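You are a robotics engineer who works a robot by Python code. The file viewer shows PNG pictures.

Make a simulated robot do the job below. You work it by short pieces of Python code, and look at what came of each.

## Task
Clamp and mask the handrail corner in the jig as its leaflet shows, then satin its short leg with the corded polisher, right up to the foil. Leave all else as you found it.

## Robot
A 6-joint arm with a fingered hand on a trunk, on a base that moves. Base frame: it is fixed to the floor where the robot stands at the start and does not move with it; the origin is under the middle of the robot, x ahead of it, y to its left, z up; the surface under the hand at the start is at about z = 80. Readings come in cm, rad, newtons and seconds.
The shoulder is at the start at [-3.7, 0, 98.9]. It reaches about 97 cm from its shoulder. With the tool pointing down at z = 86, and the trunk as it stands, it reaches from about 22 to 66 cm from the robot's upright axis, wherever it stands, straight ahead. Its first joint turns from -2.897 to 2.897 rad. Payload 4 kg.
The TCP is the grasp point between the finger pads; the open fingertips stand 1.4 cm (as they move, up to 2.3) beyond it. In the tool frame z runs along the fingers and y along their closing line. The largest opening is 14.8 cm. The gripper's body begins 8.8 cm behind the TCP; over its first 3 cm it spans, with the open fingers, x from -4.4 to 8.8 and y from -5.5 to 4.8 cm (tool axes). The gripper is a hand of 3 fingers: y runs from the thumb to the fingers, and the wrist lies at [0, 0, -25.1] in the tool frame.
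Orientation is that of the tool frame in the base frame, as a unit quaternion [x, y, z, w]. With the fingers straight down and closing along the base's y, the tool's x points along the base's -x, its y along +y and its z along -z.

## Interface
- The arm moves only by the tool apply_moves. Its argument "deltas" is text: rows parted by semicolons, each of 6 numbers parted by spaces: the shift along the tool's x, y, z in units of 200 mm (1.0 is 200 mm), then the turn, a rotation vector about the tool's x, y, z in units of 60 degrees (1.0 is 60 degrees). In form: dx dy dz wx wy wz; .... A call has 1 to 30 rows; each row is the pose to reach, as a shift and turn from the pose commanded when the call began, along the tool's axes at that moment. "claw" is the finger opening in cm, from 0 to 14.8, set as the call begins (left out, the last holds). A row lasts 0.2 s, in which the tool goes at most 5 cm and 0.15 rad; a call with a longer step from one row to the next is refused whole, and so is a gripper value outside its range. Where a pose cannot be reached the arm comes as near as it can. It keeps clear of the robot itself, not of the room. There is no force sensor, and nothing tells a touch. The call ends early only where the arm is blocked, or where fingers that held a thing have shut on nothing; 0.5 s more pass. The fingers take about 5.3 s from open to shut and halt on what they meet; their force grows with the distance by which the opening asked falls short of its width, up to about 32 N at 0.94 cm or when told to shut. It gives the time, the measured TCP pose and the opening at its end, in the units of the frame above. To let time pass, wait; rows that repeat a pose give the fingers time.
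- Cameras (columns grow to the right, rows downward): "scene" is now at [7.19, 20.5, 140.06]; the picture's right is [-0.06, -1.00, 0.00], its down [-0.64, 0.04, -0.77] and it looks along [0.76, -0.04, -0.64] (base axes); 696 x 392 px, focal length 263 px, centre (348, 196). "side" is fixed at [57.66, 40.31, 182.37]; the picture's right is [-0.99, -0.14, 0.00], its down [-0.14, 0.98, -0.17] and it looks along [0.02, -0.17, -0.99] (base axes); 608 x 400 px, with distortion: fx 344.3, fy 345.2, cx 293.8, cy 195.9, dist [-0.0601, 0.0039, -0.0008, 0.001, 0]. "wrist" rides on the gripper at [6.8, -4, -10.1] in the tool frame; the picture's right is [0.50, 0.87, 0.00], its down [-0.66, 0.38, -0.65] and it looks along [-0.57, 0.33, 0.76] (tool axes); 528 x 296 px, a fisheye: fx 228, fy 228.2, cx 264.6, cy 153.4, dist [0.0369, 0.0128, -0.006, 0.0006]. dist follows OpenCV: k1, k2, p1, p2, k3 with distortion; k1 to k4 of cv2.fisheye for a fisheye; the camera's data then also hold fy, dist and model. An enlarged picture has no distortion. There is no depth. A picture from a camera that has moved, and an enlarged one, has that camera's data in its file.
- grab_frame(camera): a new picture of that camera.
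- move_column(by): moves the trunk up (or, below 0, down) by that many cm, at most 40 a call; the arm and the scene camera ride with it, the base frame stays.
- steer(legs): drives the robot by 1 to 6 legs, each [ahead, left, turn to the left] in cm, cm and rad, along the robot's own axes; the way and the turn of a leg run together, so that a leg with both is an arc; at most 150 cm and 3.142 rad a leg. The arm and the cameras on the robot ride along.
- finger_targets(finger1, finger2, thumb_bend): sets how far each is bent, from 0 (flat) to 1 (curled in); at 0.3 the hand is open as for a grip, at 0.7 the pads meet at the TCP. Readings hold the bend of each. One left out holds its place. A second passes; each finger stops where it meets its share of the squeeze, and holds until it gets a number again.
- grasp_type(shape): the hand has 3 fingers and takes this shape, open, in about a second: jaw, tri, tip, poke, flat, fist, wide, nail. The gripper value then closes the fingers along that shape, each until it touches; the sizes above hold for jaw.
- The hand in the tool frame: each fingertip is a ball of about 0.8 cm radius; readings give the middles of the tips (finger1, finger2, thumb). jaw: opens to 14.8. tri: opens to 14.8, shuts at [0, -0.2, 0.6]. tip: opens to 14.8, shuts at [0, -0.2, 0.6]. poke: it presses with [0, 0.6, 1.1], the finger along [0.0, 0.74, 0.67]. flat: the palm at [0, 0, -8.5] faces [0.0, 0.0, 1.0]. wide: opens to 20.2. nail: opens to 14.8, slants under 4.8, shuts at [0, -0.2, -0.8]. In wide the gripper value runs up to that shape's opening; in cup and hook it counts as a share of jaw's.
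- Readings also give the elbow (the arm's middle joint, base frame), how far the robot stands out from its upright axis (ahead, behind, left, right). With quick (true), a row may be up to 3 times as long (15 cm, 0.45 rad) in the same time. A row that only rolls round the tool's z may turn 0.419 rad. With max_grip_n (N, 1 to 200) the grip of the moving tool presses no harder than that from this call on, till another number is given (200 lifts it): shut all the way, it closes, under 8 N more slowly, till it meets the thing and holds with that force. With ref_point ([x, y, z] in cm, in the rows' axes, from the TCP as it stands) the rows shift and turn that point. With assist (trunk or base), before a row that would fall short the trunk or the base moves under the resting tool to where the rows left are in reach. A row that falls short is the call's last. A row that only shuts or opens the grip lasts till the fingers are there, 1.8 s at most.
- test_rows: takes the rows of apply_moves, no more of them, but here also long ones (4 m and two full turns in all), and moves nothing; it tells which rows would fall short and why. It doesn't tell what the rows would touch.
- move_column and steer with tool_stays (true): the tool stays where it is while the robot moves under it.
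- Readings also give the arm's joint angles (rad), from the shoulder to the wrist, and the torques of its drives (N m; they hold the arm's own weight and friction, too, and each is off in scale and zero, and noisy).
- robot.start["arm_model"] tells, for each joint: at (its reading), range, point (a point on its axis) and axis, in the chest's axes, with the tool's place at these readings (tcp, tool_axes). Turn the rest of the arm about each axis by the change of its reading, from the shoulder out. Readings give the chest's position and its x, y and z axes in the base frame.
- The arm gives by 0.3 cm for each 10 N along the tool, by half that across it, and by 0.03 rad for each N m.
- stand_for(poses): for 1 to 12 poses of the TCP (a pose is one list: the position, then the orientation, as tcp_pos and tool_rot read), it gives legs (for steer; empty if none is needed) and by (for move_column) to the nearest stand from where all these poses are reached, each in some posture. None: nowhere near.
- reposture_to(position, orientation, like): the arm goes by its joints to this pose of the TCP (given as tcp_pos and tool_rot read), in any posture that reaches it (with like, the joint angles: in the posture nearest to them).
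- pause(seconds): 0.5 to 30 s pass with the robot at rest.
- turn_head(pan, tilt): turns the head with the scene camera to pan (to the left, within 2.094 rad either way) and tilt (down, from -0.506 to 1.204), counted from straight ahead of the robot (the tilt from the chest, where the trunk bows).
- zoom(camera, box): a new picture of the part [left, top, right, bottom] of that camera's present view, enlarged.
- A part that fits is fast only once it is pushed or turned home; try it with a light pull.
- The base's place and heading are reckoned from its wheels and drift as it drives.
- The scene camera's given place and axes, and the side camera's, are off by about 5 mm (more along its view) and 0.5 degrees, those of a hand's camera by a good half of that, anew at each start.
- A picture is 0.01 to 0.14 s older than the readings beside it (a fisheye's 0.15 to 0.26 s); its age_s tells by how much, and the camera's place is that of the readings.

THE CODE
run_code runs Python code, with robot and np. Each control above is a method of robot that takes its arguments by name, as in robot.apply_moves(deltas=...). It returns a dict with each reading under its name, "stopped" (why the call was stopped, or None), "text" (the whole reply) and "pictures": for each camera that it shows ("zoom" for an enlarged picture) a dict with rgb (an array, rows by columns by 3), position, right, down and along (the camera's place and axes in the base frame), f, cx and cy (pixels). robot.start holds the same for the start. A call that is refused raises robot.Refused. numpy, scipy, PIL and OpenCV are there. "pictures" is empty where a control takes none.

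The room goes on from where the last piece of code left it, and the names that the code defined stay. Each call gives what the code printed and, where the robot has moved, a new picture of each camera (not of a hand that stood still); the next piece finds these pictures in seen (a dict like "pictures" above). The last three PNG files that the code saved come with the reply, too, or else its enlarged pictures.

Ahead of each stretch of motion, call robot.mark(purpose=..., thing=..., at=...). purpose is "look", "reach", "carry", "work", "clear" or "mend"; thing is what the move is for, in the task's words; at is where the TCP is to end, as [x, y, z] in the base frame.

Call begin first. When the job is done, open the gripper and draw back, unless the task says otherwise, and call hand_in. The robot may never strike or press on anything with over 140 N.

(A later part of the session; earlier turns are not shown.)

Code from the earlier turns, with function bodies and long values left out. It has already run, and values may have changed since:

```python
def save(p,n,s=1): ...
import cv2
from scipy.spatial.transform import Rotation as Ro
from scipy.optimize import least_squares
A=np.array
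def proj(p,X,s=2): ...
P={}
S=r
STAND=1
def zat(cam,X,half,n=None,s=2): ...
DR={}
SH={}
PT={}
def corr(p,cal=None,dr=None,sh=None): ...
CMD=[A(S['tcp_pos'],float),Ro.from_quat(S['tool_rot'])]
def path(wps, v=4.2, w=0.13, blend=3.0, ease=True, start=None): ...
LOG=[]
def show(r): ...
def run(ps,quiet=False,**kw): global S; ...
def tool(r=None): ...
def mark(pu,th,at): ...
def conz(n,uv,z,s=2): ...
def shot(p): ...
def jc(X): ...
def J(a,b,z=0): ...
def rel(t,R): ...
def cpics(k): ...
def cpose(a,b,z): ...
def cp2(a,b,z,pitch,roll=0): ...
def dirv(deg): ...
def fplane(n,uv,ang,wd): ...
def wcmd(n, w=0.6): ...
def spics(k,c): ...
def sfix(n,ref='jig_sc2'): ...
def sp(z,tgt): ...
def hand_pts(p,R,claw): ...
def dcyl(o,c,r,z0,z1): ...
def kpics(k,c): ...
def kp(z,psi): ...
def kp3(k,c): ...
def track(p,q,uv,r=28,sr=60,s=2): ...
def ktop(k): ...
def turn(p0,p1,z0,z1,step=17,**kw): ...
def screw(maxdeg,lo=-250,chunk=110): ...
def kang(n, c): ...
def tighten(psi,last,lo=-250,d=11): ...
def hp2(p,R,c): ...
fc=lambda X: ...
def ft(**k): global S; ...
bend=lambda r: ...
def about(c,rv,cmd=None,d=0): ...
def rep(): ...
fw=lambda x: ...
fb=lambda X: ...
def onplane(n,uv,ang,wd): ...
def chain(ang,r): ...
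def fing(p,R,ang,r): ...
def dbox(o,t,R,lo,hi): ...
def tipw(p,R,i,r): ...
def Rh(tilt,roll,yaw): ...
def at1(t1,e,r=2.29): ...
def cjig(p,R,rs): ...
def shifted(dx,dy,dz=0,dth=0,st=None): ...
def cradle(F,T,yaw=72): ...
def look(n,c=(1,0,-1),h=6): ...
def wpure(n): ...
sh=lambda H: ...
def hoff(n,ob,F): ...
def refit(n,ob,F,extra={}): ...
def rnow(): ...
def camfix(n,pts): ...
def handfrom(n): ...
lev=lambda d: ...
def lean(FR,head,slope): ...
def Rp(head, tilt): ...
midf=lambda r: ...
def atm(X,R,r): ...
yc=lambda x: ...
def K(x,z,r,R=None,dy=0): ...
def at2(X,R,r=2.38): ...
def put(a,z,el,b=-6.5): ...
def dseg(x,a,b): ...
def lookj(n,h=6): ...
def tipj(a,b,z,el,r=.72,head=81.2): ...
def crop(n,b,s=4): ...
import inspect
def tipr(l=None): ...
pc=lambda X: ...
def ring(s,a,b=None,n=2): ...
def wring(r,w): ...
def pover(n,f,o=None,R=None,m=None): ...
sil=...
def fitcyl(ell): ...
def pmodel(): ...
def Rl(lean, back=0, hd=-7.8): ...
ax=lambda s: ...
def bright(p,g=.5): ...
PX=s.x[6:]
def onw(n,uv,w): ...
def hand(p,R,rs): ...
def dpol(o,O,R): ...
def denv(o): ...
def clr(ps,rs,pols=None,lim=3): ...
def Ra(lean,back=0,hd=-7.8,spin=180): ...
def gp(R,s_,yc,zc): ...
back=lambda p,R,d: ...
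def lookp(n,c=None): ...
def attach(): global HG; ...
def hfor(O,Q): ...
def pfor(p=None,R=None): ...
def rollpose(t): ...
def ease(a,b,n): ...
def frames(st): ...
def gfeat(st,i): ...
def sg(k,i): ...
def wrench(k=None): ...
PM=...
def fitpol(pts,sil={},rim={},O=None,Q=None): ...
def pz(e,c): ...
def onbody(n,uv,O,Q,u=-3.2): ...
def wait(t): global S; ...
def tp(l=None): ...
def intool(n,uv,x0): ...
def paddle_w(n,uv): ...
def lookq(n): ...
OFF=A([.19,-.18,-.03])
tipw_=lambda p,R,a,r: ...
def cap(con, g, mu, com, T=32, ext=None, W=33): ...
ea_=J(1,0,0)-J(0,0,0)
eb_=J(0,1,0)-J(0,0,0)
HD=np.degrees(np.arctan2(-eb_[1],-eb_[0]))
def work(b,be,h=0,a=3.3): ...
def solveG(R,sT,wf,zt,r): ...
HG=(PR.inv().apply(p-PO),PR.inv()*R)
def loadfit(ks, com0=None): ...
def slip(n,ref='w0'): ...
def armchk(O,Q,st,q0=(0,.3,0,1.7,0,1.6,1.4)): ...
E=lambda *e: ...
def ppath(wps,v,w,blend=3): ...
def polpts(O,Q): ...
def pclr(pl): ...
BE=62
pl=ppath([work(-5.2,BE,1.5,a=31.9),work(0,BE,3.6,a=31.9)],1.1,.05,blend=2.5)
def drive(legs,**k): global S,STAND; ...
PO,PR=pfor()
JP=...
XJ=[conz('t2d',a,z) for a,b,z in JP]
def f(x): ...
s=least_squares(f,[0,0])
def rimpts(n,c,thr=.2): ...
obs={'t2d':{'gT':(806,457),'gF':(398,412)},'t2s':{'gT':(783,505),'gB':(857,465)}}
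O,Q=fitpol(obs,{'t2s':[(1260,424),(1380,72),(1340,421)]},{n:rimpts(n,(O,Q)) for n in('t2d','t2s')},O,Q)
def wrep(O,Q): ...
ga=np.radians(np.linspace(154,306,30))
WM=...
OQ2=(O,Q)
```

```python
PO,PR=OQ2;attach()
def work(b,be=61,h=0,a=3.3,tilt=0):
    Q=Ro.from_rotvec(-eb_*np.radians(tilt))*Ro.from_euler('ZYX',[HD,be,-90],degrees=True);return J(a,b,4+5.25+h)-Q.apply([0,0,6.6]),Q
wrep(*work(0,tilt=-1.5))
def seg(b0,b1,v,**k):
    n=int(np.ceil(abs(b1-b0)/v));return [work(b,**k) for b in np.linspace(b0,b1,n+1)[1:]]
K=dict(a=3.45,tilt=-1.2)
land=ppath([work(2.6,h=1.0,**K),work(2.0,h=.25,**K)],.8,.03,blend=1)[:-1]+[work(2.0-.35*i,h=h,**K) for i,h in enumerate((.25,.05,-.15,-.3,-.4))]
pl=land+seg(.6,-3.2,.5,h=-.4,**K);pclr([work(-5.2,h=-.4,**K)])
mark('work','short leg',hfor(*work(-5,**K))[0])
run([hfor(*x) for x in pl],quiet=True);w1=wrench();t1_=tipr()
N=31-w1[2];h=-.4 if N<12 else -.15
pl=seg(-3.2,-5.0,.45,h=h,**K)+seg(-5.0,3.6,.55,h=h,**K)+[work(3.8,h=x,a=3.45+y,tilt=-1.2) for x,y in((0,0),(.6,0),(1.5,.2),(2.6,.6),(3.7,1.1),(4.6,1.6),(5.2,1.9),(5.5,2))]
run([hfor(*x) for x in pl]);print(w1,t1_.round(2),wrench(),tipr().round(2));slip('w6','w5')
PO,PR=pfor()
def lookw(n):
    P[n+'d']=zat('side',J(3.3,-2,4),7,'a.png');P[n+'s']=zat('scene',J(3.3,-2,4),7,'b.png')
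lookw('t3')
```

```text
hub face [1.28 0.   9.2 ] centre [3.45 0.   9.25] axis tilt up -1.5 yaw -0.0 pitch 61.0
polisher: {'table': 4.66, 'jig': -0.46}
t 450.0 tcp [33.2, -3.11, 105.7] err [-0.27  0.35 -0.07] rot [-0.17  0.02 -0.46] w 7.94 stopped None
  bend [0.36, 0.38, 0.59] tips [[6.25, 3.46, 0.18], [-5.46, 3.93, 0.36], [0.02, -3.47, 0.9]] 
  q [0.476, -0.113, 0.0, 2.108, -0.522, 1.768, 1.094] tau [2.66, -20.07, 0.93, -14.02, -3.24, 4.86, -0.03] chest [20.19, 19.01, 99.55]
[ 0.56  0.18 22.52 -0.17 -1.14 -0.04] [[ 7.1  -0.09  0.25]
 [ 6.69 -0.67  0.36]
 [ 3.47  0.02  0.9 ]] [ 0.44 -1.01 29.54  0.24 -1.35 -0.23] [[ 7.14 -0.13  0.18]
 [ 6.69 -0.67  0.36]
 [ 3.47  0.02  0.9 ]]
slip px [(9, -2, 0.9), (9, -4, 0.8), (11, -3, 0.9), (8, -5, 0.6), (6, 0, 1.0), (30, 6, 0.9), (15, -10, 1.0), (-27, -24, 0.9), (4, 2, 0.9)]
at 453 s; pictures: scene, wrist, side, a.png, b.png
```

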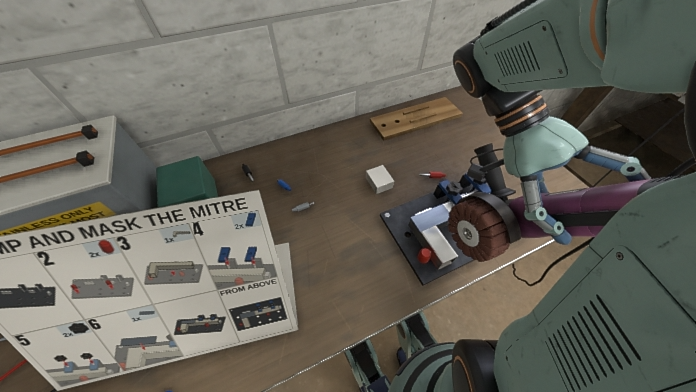

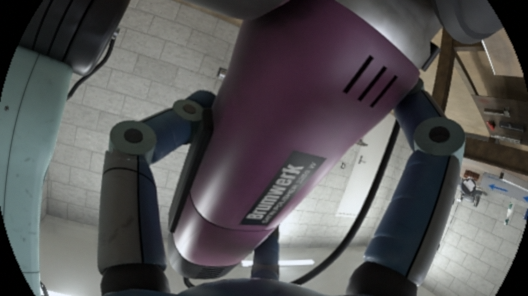

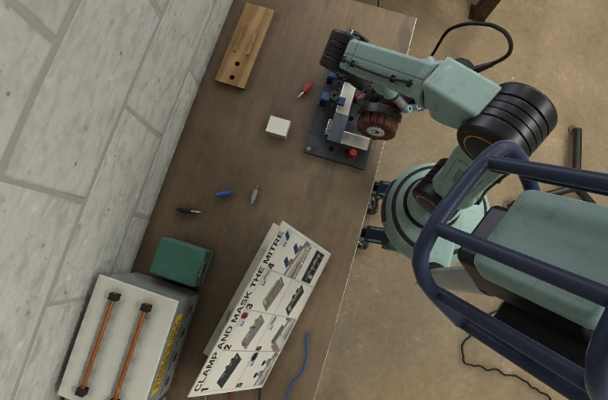

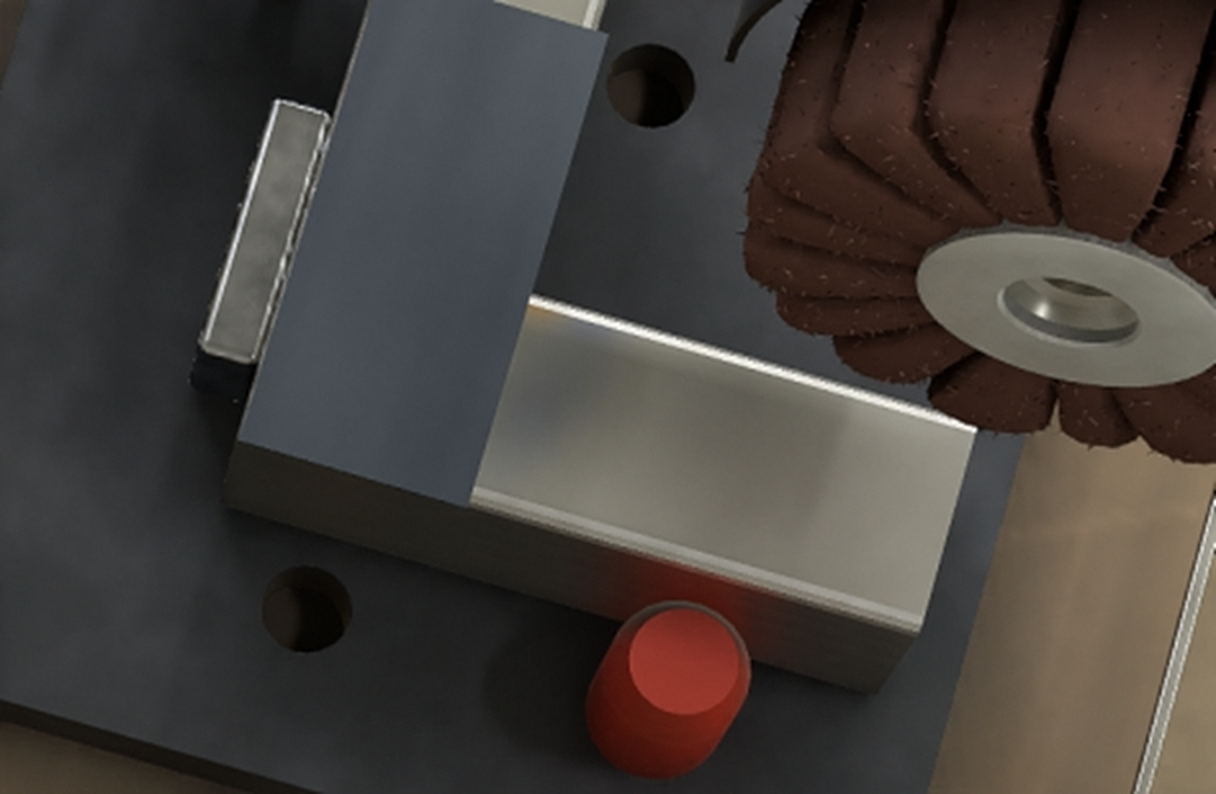

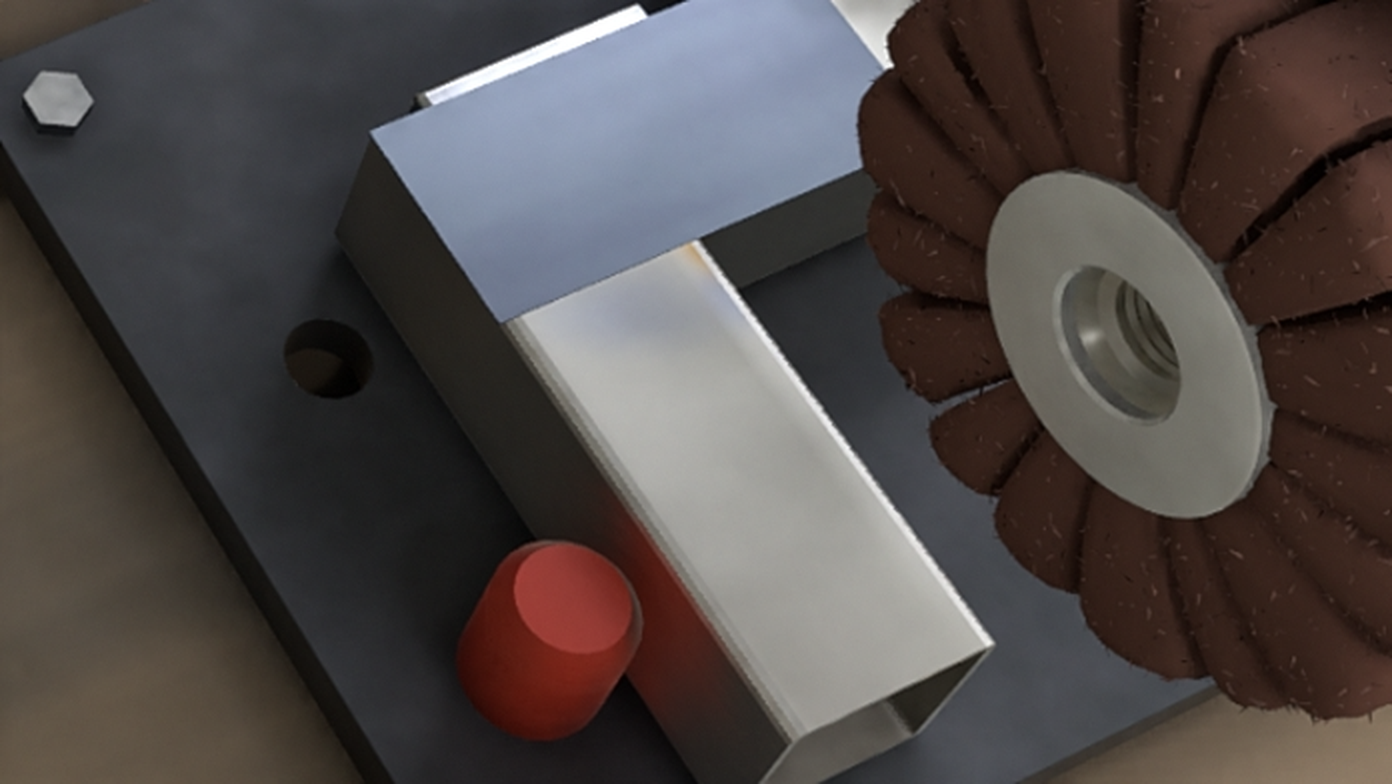

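```python
def rect(n,k=70,a0=.8,a1=5.8,b0=-5.5,b1=4.2):
    a,b=np.meshgrid(np.arange(a1,a0,-1/k),np.arange(b0,b1,1/k),indexing='ij')
    X=PT['hB']+a[...,None]*ea_+b[...,None]*eb_+[0,0,4.02];uv=proj(corr(P[n]),X,1)-.5
    return cv2.remap(P[n]['rgb'],uv[...,0].astype(np.float32),uv[...,1].astype(np.float32),cv2.INTER_CUBIC)
def cmpw(ns,f='a.png'):
    r0=cv2.GaussianBlur(rect('r1d').astype(np.float32),(0,0),3);rows=[]
    for n in ns:
        r=rect(n+'d');x=cv2.GaussianBlur(r.astype(np.float32),(0,0),3)/r0
        g=np.median(P[n+'d']['rgb'][20:150,20:100].astype(float))/np.median(P['r1d']['rgb'][20:150,20:100].astype(float))
        m=cv2.applyColorMap(np.clip((x[...,1]-.6)/.5*255,0,255).astype(np.uint8),cv2.COLORMAP_TURBO)[...,::-1]
        rows.append(np.hstack([r,m]));print(n,'gain',round(g,2))
    save(np.vstack(rows),f)
cmpw(['r1','t3'])
P['t4d']=zat('side',PO+[0,5,0],11);P['t4s']=zat('scene',PO+[-1,3,2],12)
pover('t4d','b.png',m=WM);pover('t4s','c.png',m=WM)
```

```text
r1 gain 1.0
t3 gain 0.9
at 456 s; pictures: a.png, b.png, c.png
```

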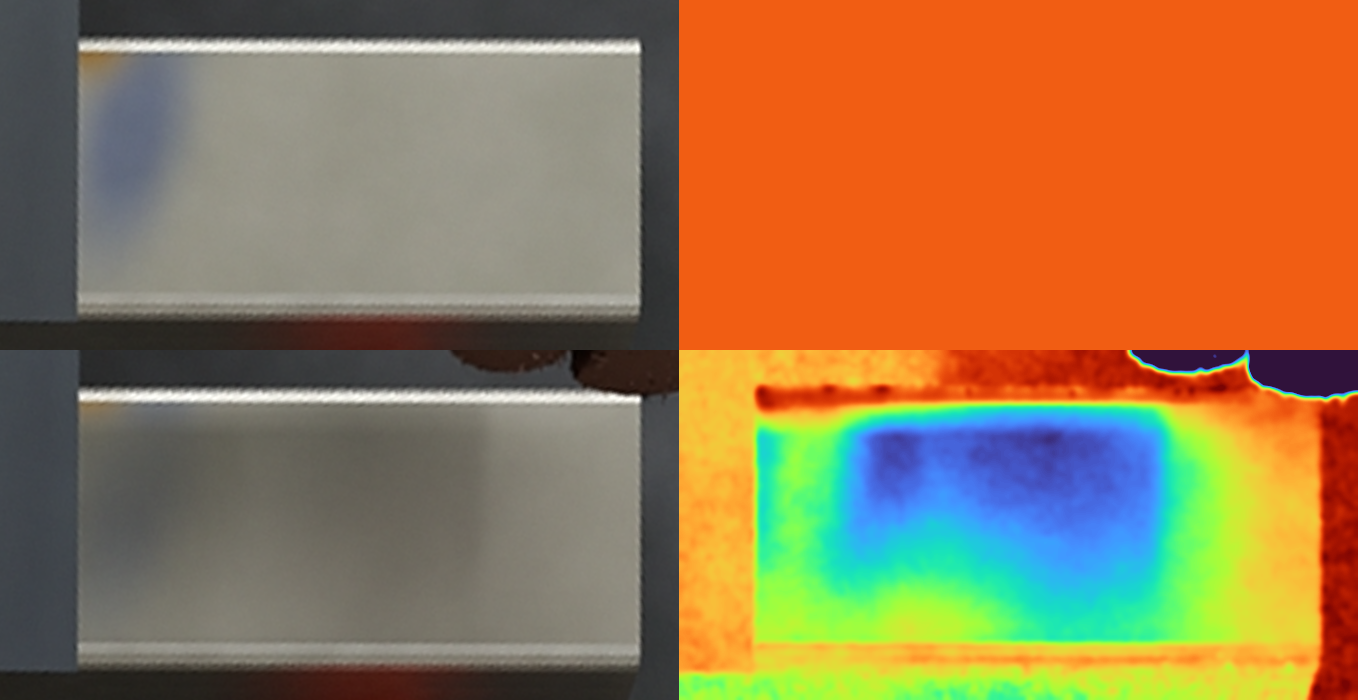

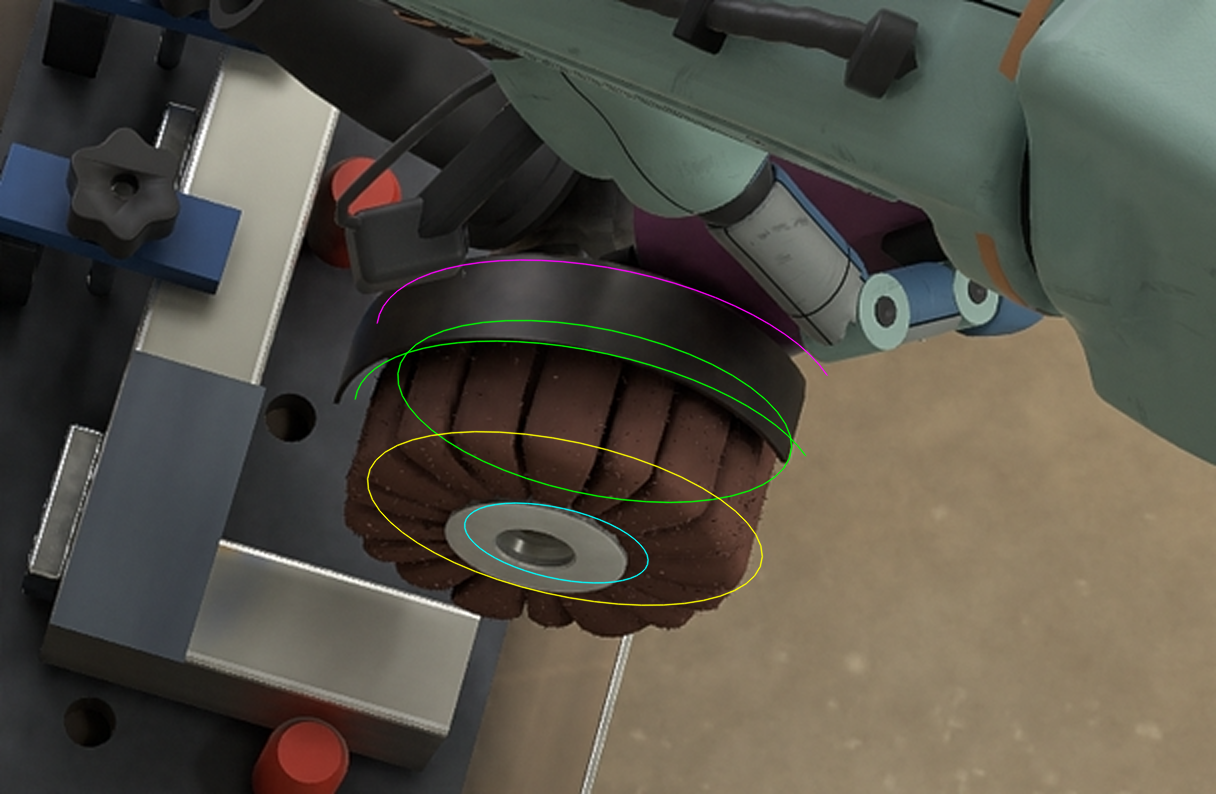

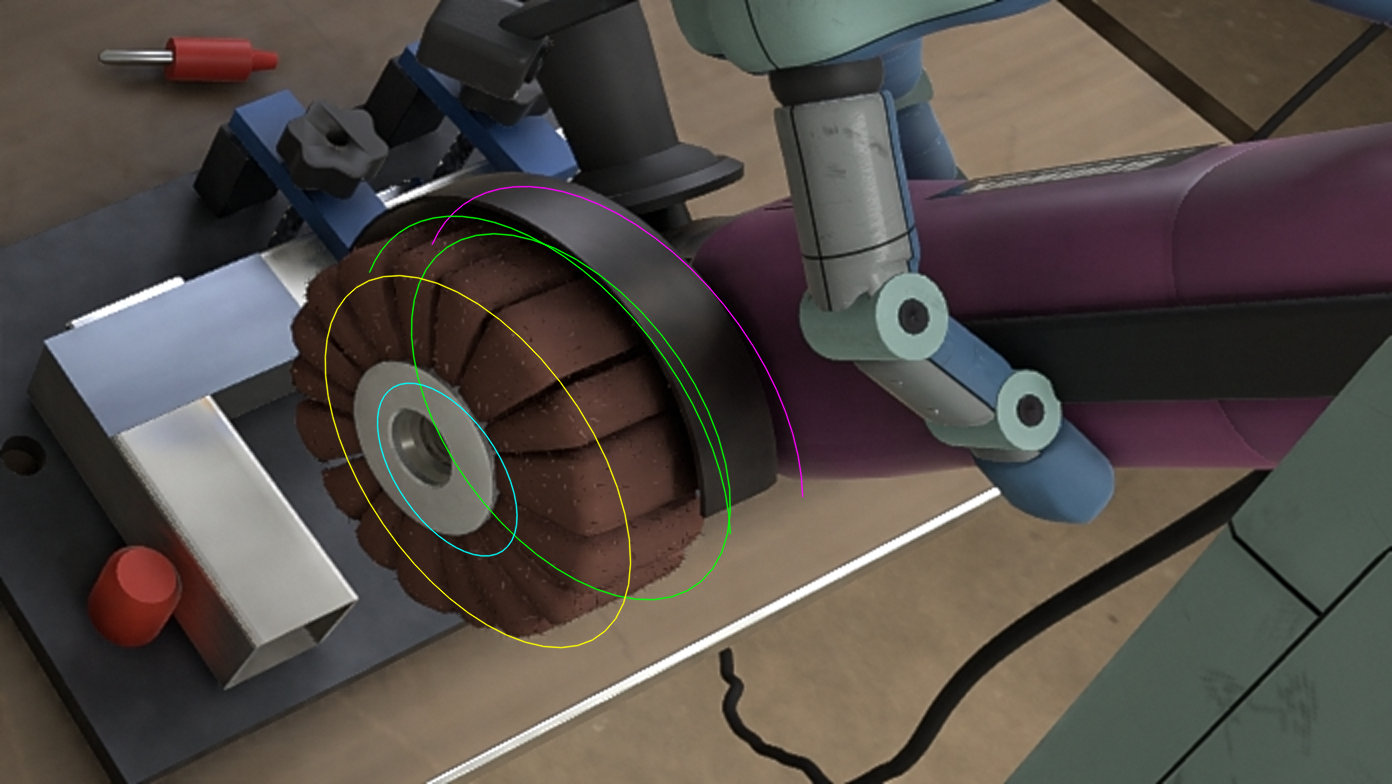

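```python
import inspect
print(obs if 'obs' in globals() else None)
print(sil if 'sil' in globals() else None)
print(PM)
print(PO,PR.as_euler('ZYX',degrees=True), pfor())
```

```text
{'t2d': {'gT': (806, 457), 'gF': (398, 412)}, 't2s': {'gT': (783, 505), 'gB': (857, 465)}}
{'pol_side3': [(580, 245), (970, 336), (1092, 366), (520, 497), (732, 541), (912, 583), (1030, 606)], 'pol_sc4': [(612, 448), (690, 547), (766, 642), (822, 714), (740, 358), (896, 535), (960, 610)], 'polw3': [(323, 282), (442, 436), (666, 243), (723, 377), (773, 483)], 'polw5': [(562, 545), (490, 722), (716, 160)], 'polw4': [(84, 413), (170, 497), (330, 462), (298, 403)], 'r1': [(551, 117), (434, 372), (338, 577), (604, 0), (798, 319), (942, 80), (540, 698)]}
{'hub': (0, 0, np.float64(8.62409886256883)), 'RL': (np.float64(-19.97631563373455), np.float64(0.797414243649856), np.float64(3.936199404030013)), 'RR': (np.float64(-19.97631563373455), np.float64(-0.797414243649856), np.float64(3.936199404030013)), 'FL': (np.float64(-10.660701054176227), np.float64(0.797414243649856), np.float64(3.837595514665584)), 'FR': (np.float64(-10.660701054176227), np.float64(-0.797414243649856), np.float64(3.837595514665584)), 'bRT': (-14.3, -3.2, 0.9), 'bRB': (-14.3, -3.2, -0.9), 'bFT': (-9.25, -3.2, 0.9), 'bFB': (-9.25, -3.2, -0.9), 'gT': (-5.55, 2.71, 5.95), 'gB': (-5.45, 2.55, 3.68), 'gF': (3.6, -4.9, 5.95)}
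[39.38 -3.71 95.94] [-10.94  60.98 -92.47] (array([39.38, -3.71, 95.94]), Rotation.from_matrix(array([[ 0.48, -0.87,  0.15],
                            [-0.09,  0.12,  0.99],
                            [-0.87, -0.48, -0.02]])))
at 456 s; pictures: none, as the robot has not moved
```

```python
obs={'t4d':{'gT':(785,462),'gF':(336,403)},'t4s':{'gT':(704,518),'gB':(776,484)}}
rim={'t4d':[(445,525),(627,568),(520,503),(560,591)],'t4s':[(354,400),(496,490),(385,362),(465,535)]}
O,Q=fitpol(obs,{},rim)
wrep(PO,PR);wrep(O,Q)
for it in range(2):
    rim={n:rimpts(n,(O,Q)) for n in obs}
    O,Q=fitpol(obs,{},rim,O,Q);wrep(O,Q)
pover('t4d','a.png',O,Q,m=WM);pover('t4s','b.png',O,Q,m=WM)
```

```text
fit [39.9  -3.31 95.87] [ -5.9  59.4 -85.5] sd 0.04 max 0.08
hub face [ 3.43  3.8  14.71] centre [ 5.6   3.8  14.75] axis tilt up -1.2 yaw -0.0 pitch 61.0
hub face [ 2.95  3.19 15.16] centre [ 5.13  3.23 15.08] axis tilt up 2.3 yaw -1.0 pitch 59.4
fit [39.99 -3.26 95.93] [ -4.5  58.3 -84.7] sd 0.06 max 0.22
hub face [ 2.89  3.22 15.29] centre [ 5.07  3.23 15.19] axis tilt up 2.8 yaw -0.2 pitch 58.3
fit [39.99 -3.25 95.95] [ -4.8  58.4 -85. ] sd 0.06 max 0.27
hub face [ 2.89  3.22 15.3 ] centre [ 5.06  3.23 15.2 ] axis tilt up 2.6 yaw -0.3 pitch 58.4
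at 456 s; pictures: a.png, b.png
```

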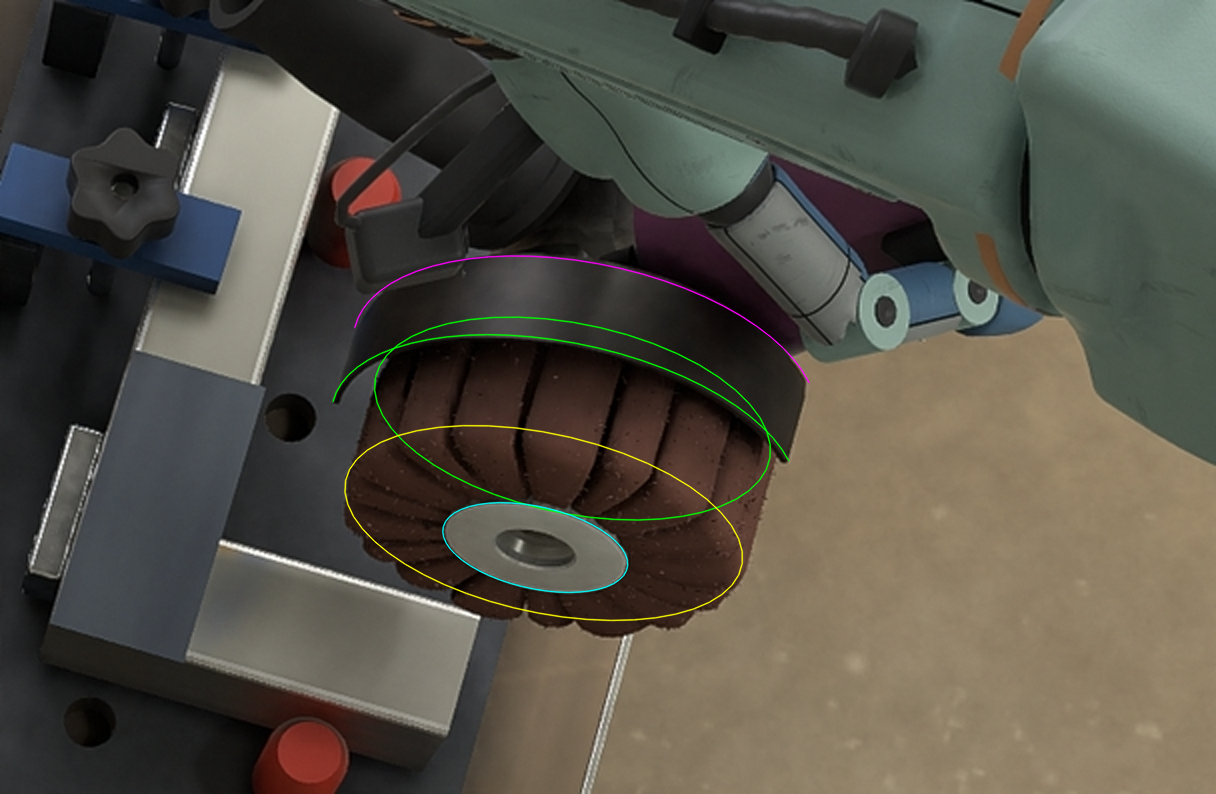

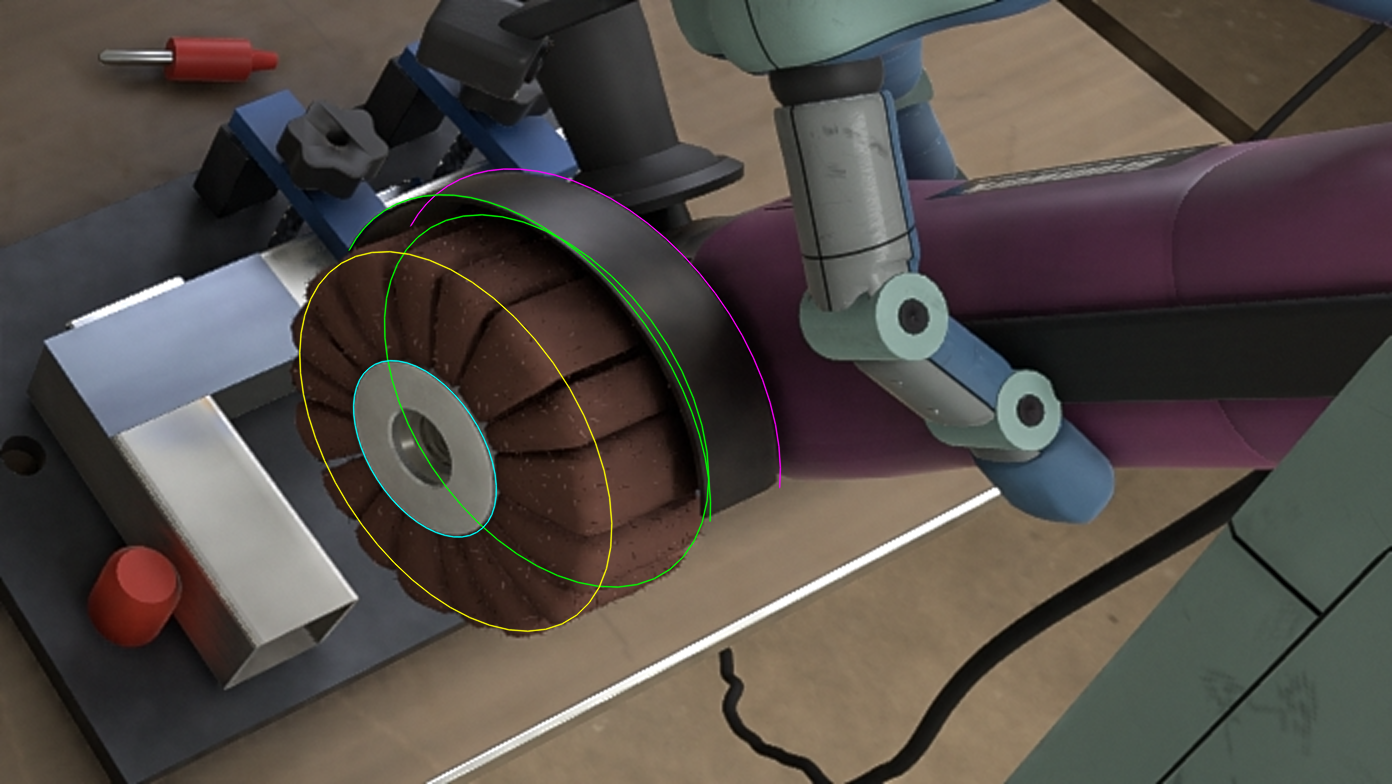

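```python
HG_old=HG
PO,PR=O,Q;attach()
k=dict(be=59.5,a=3.65,tilt=-2.2)
pl=seg(3.4,-5.0,2.0,h=-.2,**k)
print(pclr(pl))
for x in pl[::2]: print(armchk(*x,S))
```

```text
polisher: {'table': 4.83, 'jig': -0.31}
None
(array([ 0.35,  0.  ,  0.  ,  2.17, -0.5 ,  1.67,  1.32]), 0.0, 'upper', [16, 15, 16], 'fore', [21, 20, 20], 'elbow', array([ 34.,  16., 135.]), 'boot', array([ 26.,   1., 118.]))
(array([ 0.32,  0.07,  0.  ,  2.06, -0.48,  1.72,  1.33]), 0.0, 'upper', [17, 15, 15], 'fore', [20, 19, 19], 'elbow', array([ 36.,  14., 134.]), 'boot', array([ 29.,   1., 118.]))
(array([ 0.3 ,  0.14,  0.  ,  1.96, -0.47,  1.76,  1.33]), 0.0, 'upper', [17, 15, 14], 'fore', [20, 18, 17], 'elbow', array([ 38.,  13., 133.]), 'boot', array([ 32.,   0., 118.]))
at 456 s; pictures: none, as the robot has not moved
```

```python
clr([(hfor(*x)[0]+OFF,hfor(*x)[1]) for x in pl],tipr(),pl,lim=5)
print(wrench())
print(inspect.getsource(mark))
```

```text
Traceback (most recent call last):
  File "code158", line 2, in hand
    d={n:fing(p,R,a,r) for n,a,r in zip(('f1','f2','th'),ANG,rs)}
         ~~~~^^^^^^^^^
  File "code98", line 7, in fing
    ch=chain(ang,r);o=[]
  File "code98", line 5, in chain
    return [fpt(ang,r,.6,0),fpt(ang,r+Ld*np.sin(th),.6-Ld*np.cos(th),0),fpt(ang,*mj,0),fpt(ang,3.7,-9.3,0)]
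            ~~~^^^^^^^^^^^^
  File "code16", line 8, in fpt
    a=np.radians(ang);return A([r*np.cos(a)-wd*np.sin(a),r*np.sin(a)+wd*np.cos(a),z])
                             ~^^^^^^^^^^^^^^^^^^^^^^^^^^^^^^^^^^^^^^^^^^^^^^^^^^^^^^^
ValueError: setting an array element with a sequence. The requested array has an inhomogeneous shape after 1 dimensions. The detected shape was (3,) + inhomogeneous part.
at 456 s; pictures: none, as the robot has not moved
```

```python
rs=[t[0] for t in tipr()]
clr([(hfor(*x)[0]+OFF,hfor(*x)[1]) for x in pl],rs,pl,lim=5)
print(wrench())
```

```text
f1-body 0.14@0; f1-handle 2.71@0; f2-body -0.21@0; th-body -1.37@0; th-pad -1.33@0; th-guard 4.35@0; palm-body 4.83@0; palm-handle 4.57@4; cam-guard 3.07@4; cam-wheel 3.92@4; cam-handle 3.05@0;
[ 0.44 -1.01 29.54  0.24 -1.35 -0.23]
at 456 s; pictures: none, as the robot has not moved
```

```python
k=dict(be=59.5,a=3.65,tilt=-2.2)
h=-.2
mark('work','short leg of the handrail corner',hfor(*work(-4.9,h=h,**k))[0]+OFF)
pl=ppath([work(3.2,h=.7,**k)],1.5,.05)+[work(2.9,h=.25,**k),work(2.5,h=-.05,**k),work(2.0,h=h,**k)]+seg(2.0,-4.9,.55,h=h,**k)+seg(-4.9,-3.6,.45,h=h,**k)
print(len(pl))
assert len(pl)<=30
r=run([hfor(*x) for x in pl]);W=wrench();N=29.8-W[2];print('N',N,W)
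P['u1s']=r['pictures']['scene'];P['u1d']=r['pictures']['side']
h2=h+float(np.clip((N-9)/18,-.2,.3));print(h2)
pl=seg(-3.6,3.7,.5,h=h2,**k)+[work(4.1,h=h2+.05,**k),work(4.5,h=.5,**k)]+path([work(4.5,h=5.5,be=59.5,a=5.6,tilt=-2.2)],v=1.6,w=.05,start=work(4.5,h=.5,**k))
run([hfor(*x) for x in pl]);print(wrench(),tipr())
lookw('t5');cmpw(['t3','t5'],'c.png')
```

```text
25
t 462.7 tcp [40.55, -2.31, 100.3] err [-0.2   0.19 -0.06] rot [ 0.39 -0.76 -0.57] w 7.9 stopped None
  bend [0.36, 0.38, 0.59] tips [[6.34, 3.35, 0.18], [-5.59, 3.85, 0.38], [-0.02, -3.58, 1.08]] 
  q [0.311, 0.101, 0.0, 2.011, -0.459, 1.735, 1.326] tau [1.87, -25.11, 0.68, -10.7, -2.24, 4.41, 0.17] chest [20.2, 19.02, 99.56]
N 6.920000000000002 [-0.67  0.63 22.88 -0.16 -1.15  0.14]
Traceback (most recent call last):
  File "code203", line 8, in <module>
    P['u1s']=r['pictures']['scene'];P['u1d']=r['pictures']['side']
             ~~~~~~~~~~~~~^^^^^^^^^
KeyError: 'scene'
at 463 s; pictures: scene, wrist, side
```

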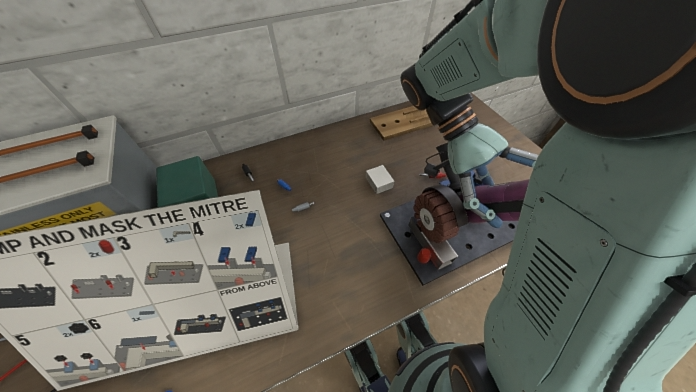

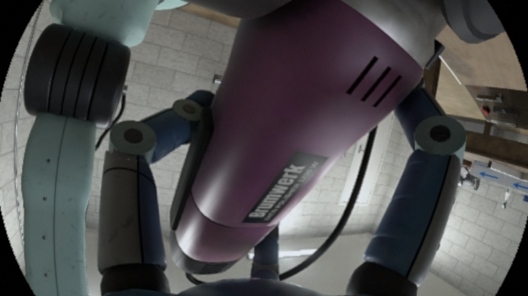

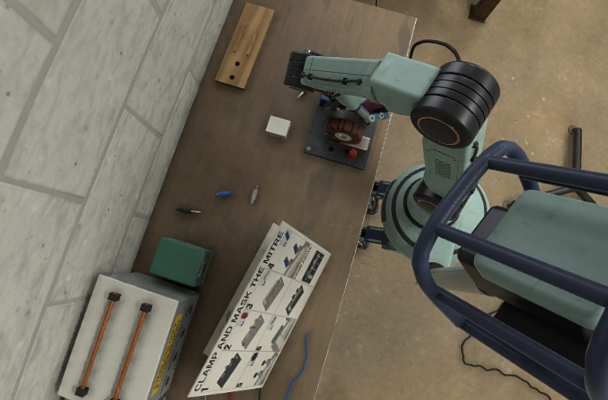

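```python
h2=-.3
pl=seg(-3.6,3.7,.5,h=h2,**k)+[work(4.1,h=h2+.05,**k),work(4.5,h=.5,**k)]+path([work(4.5,h=5.5,be=59.5,a=5.6,tilt=-2.2)],v=1.6,w=.05,start=work(4.5,h=.5,**k))
run([hfor(*x) for x in pl]);print(wrench(),tipr())
lookw('t5');cmpw(['t3','t5'],'c.png')
```

```text
t 471.0 tcp [32.06, -3.04, 105.79] err [-0.38  0.15 -0.27] rot [-0.02  0.17 -0.44] w 7.96 stopped None
  bend [0.36, 0.38, 0.59] tips [[6.41, 3.3, 0.25], [-5.47, 3.88, 0.41], [-0.02, -3.58, 1.08]] 
  q [0.454, -0.133, 0.0, 2.159, -0.567, 1.761, 1.175] tau [1.66, -19.18, 0.71, -13.5, -3.29, 4.89, 0.07] chest [20.19, 19.0, 99.55]
[ 1.45  1.37 28.82 -0.07 -1.22  0.18] [[ 7.2  -0.35  0.25]
 [ 6.68 -0.63  0.41]
 [ 3.58 -0.02  1.08]]
t3 gain 0.9
t5 gain 1.02
at 473 s; pictures: scene, wrist, side, a.png, b.png, c.png
```

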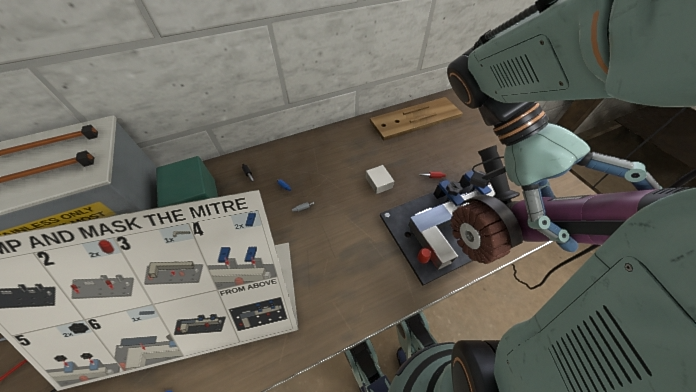

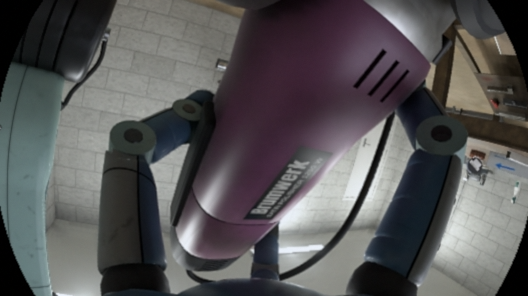

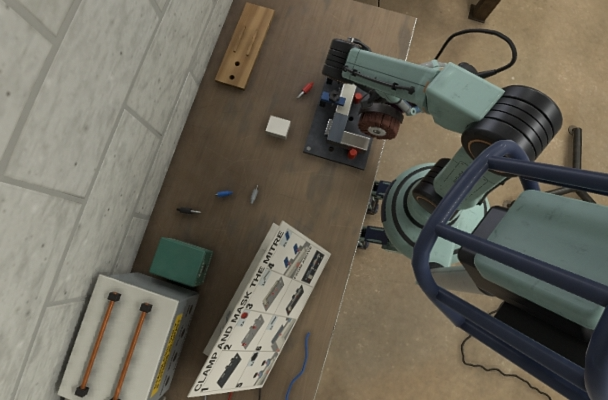

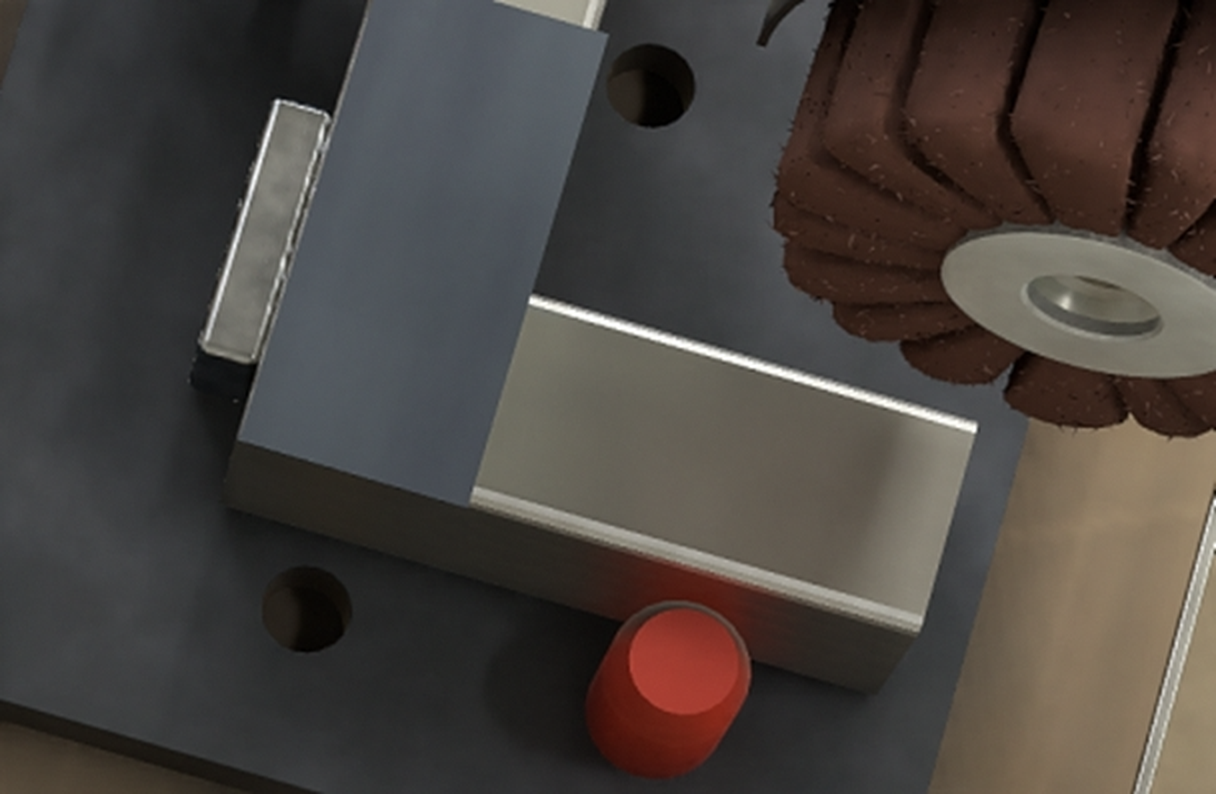

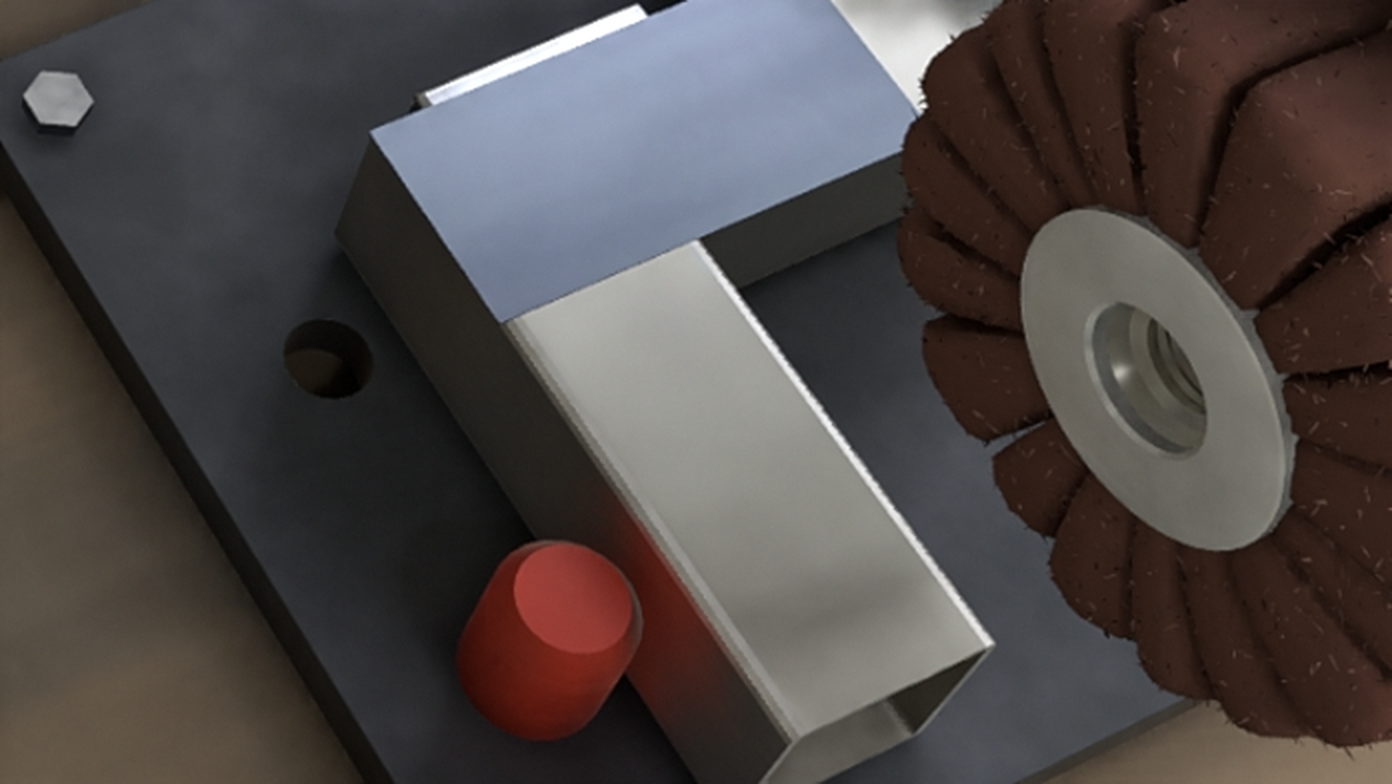

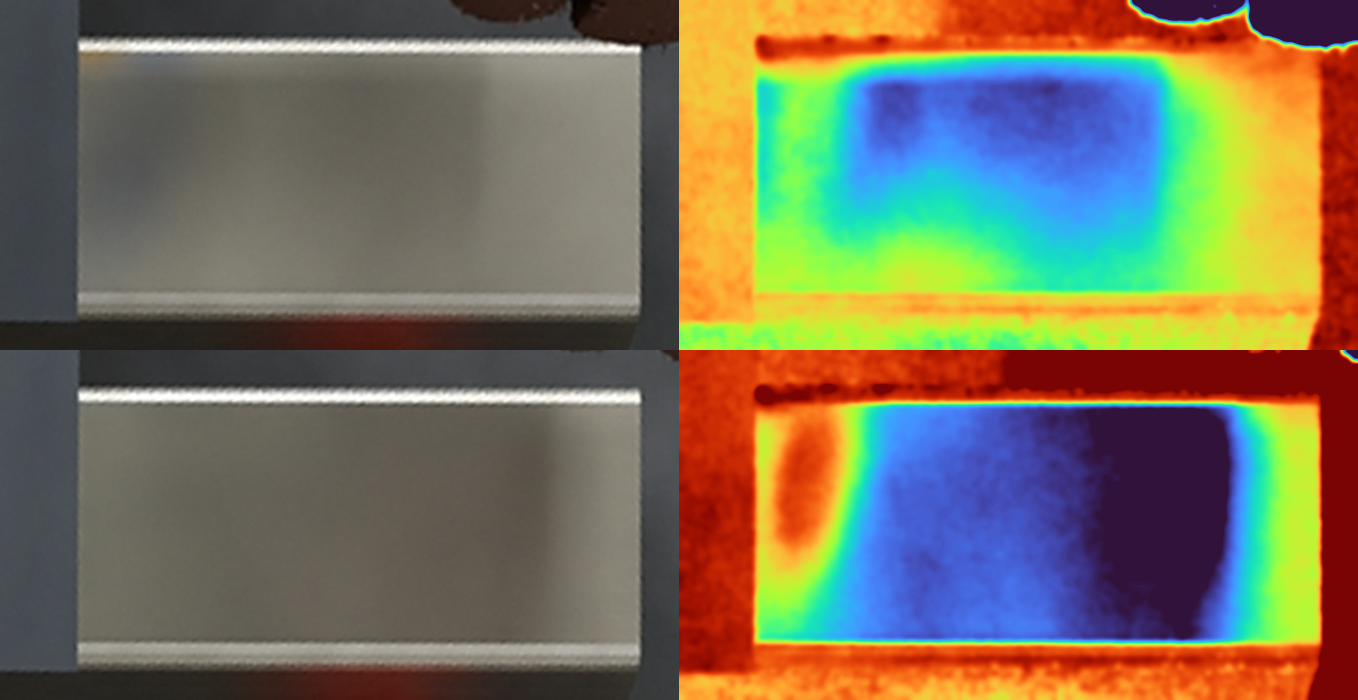

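```python
PO,PR=pfor()
c=PO+PR.apply([0,0,6.6])
P['t6d']=zat('side',c,10,None);P['t6s']=zat('scene',c,10,None)
pover('t6d','a.png',m=WM);pover('t6s','b.png',m=WM)
rows=[]
for n in ['r1d','t3d','t5d','t3s','t5s']:
    r=cv2.GaussianBlur(rect(n).astype(np.float32),(0,0),2);v=r[70:280,90:630];lo,hi=np.percentile(v,1),np.percentile(v,99.5)
    rows.append(np.clip((r-lo)/(hi-lo)*220+15,0,255).astype(np.uint8))
rows.append(rows[0]*0)
save(np.vstack([np.hstack([rows[0],rows[5]]),np.hstack([rows[1],rows[3]]),np.hstack([rows[2],rows[4]])]),'c.png')
```

```text
at 477 s; pictures: a.png, b.png, c.png
```

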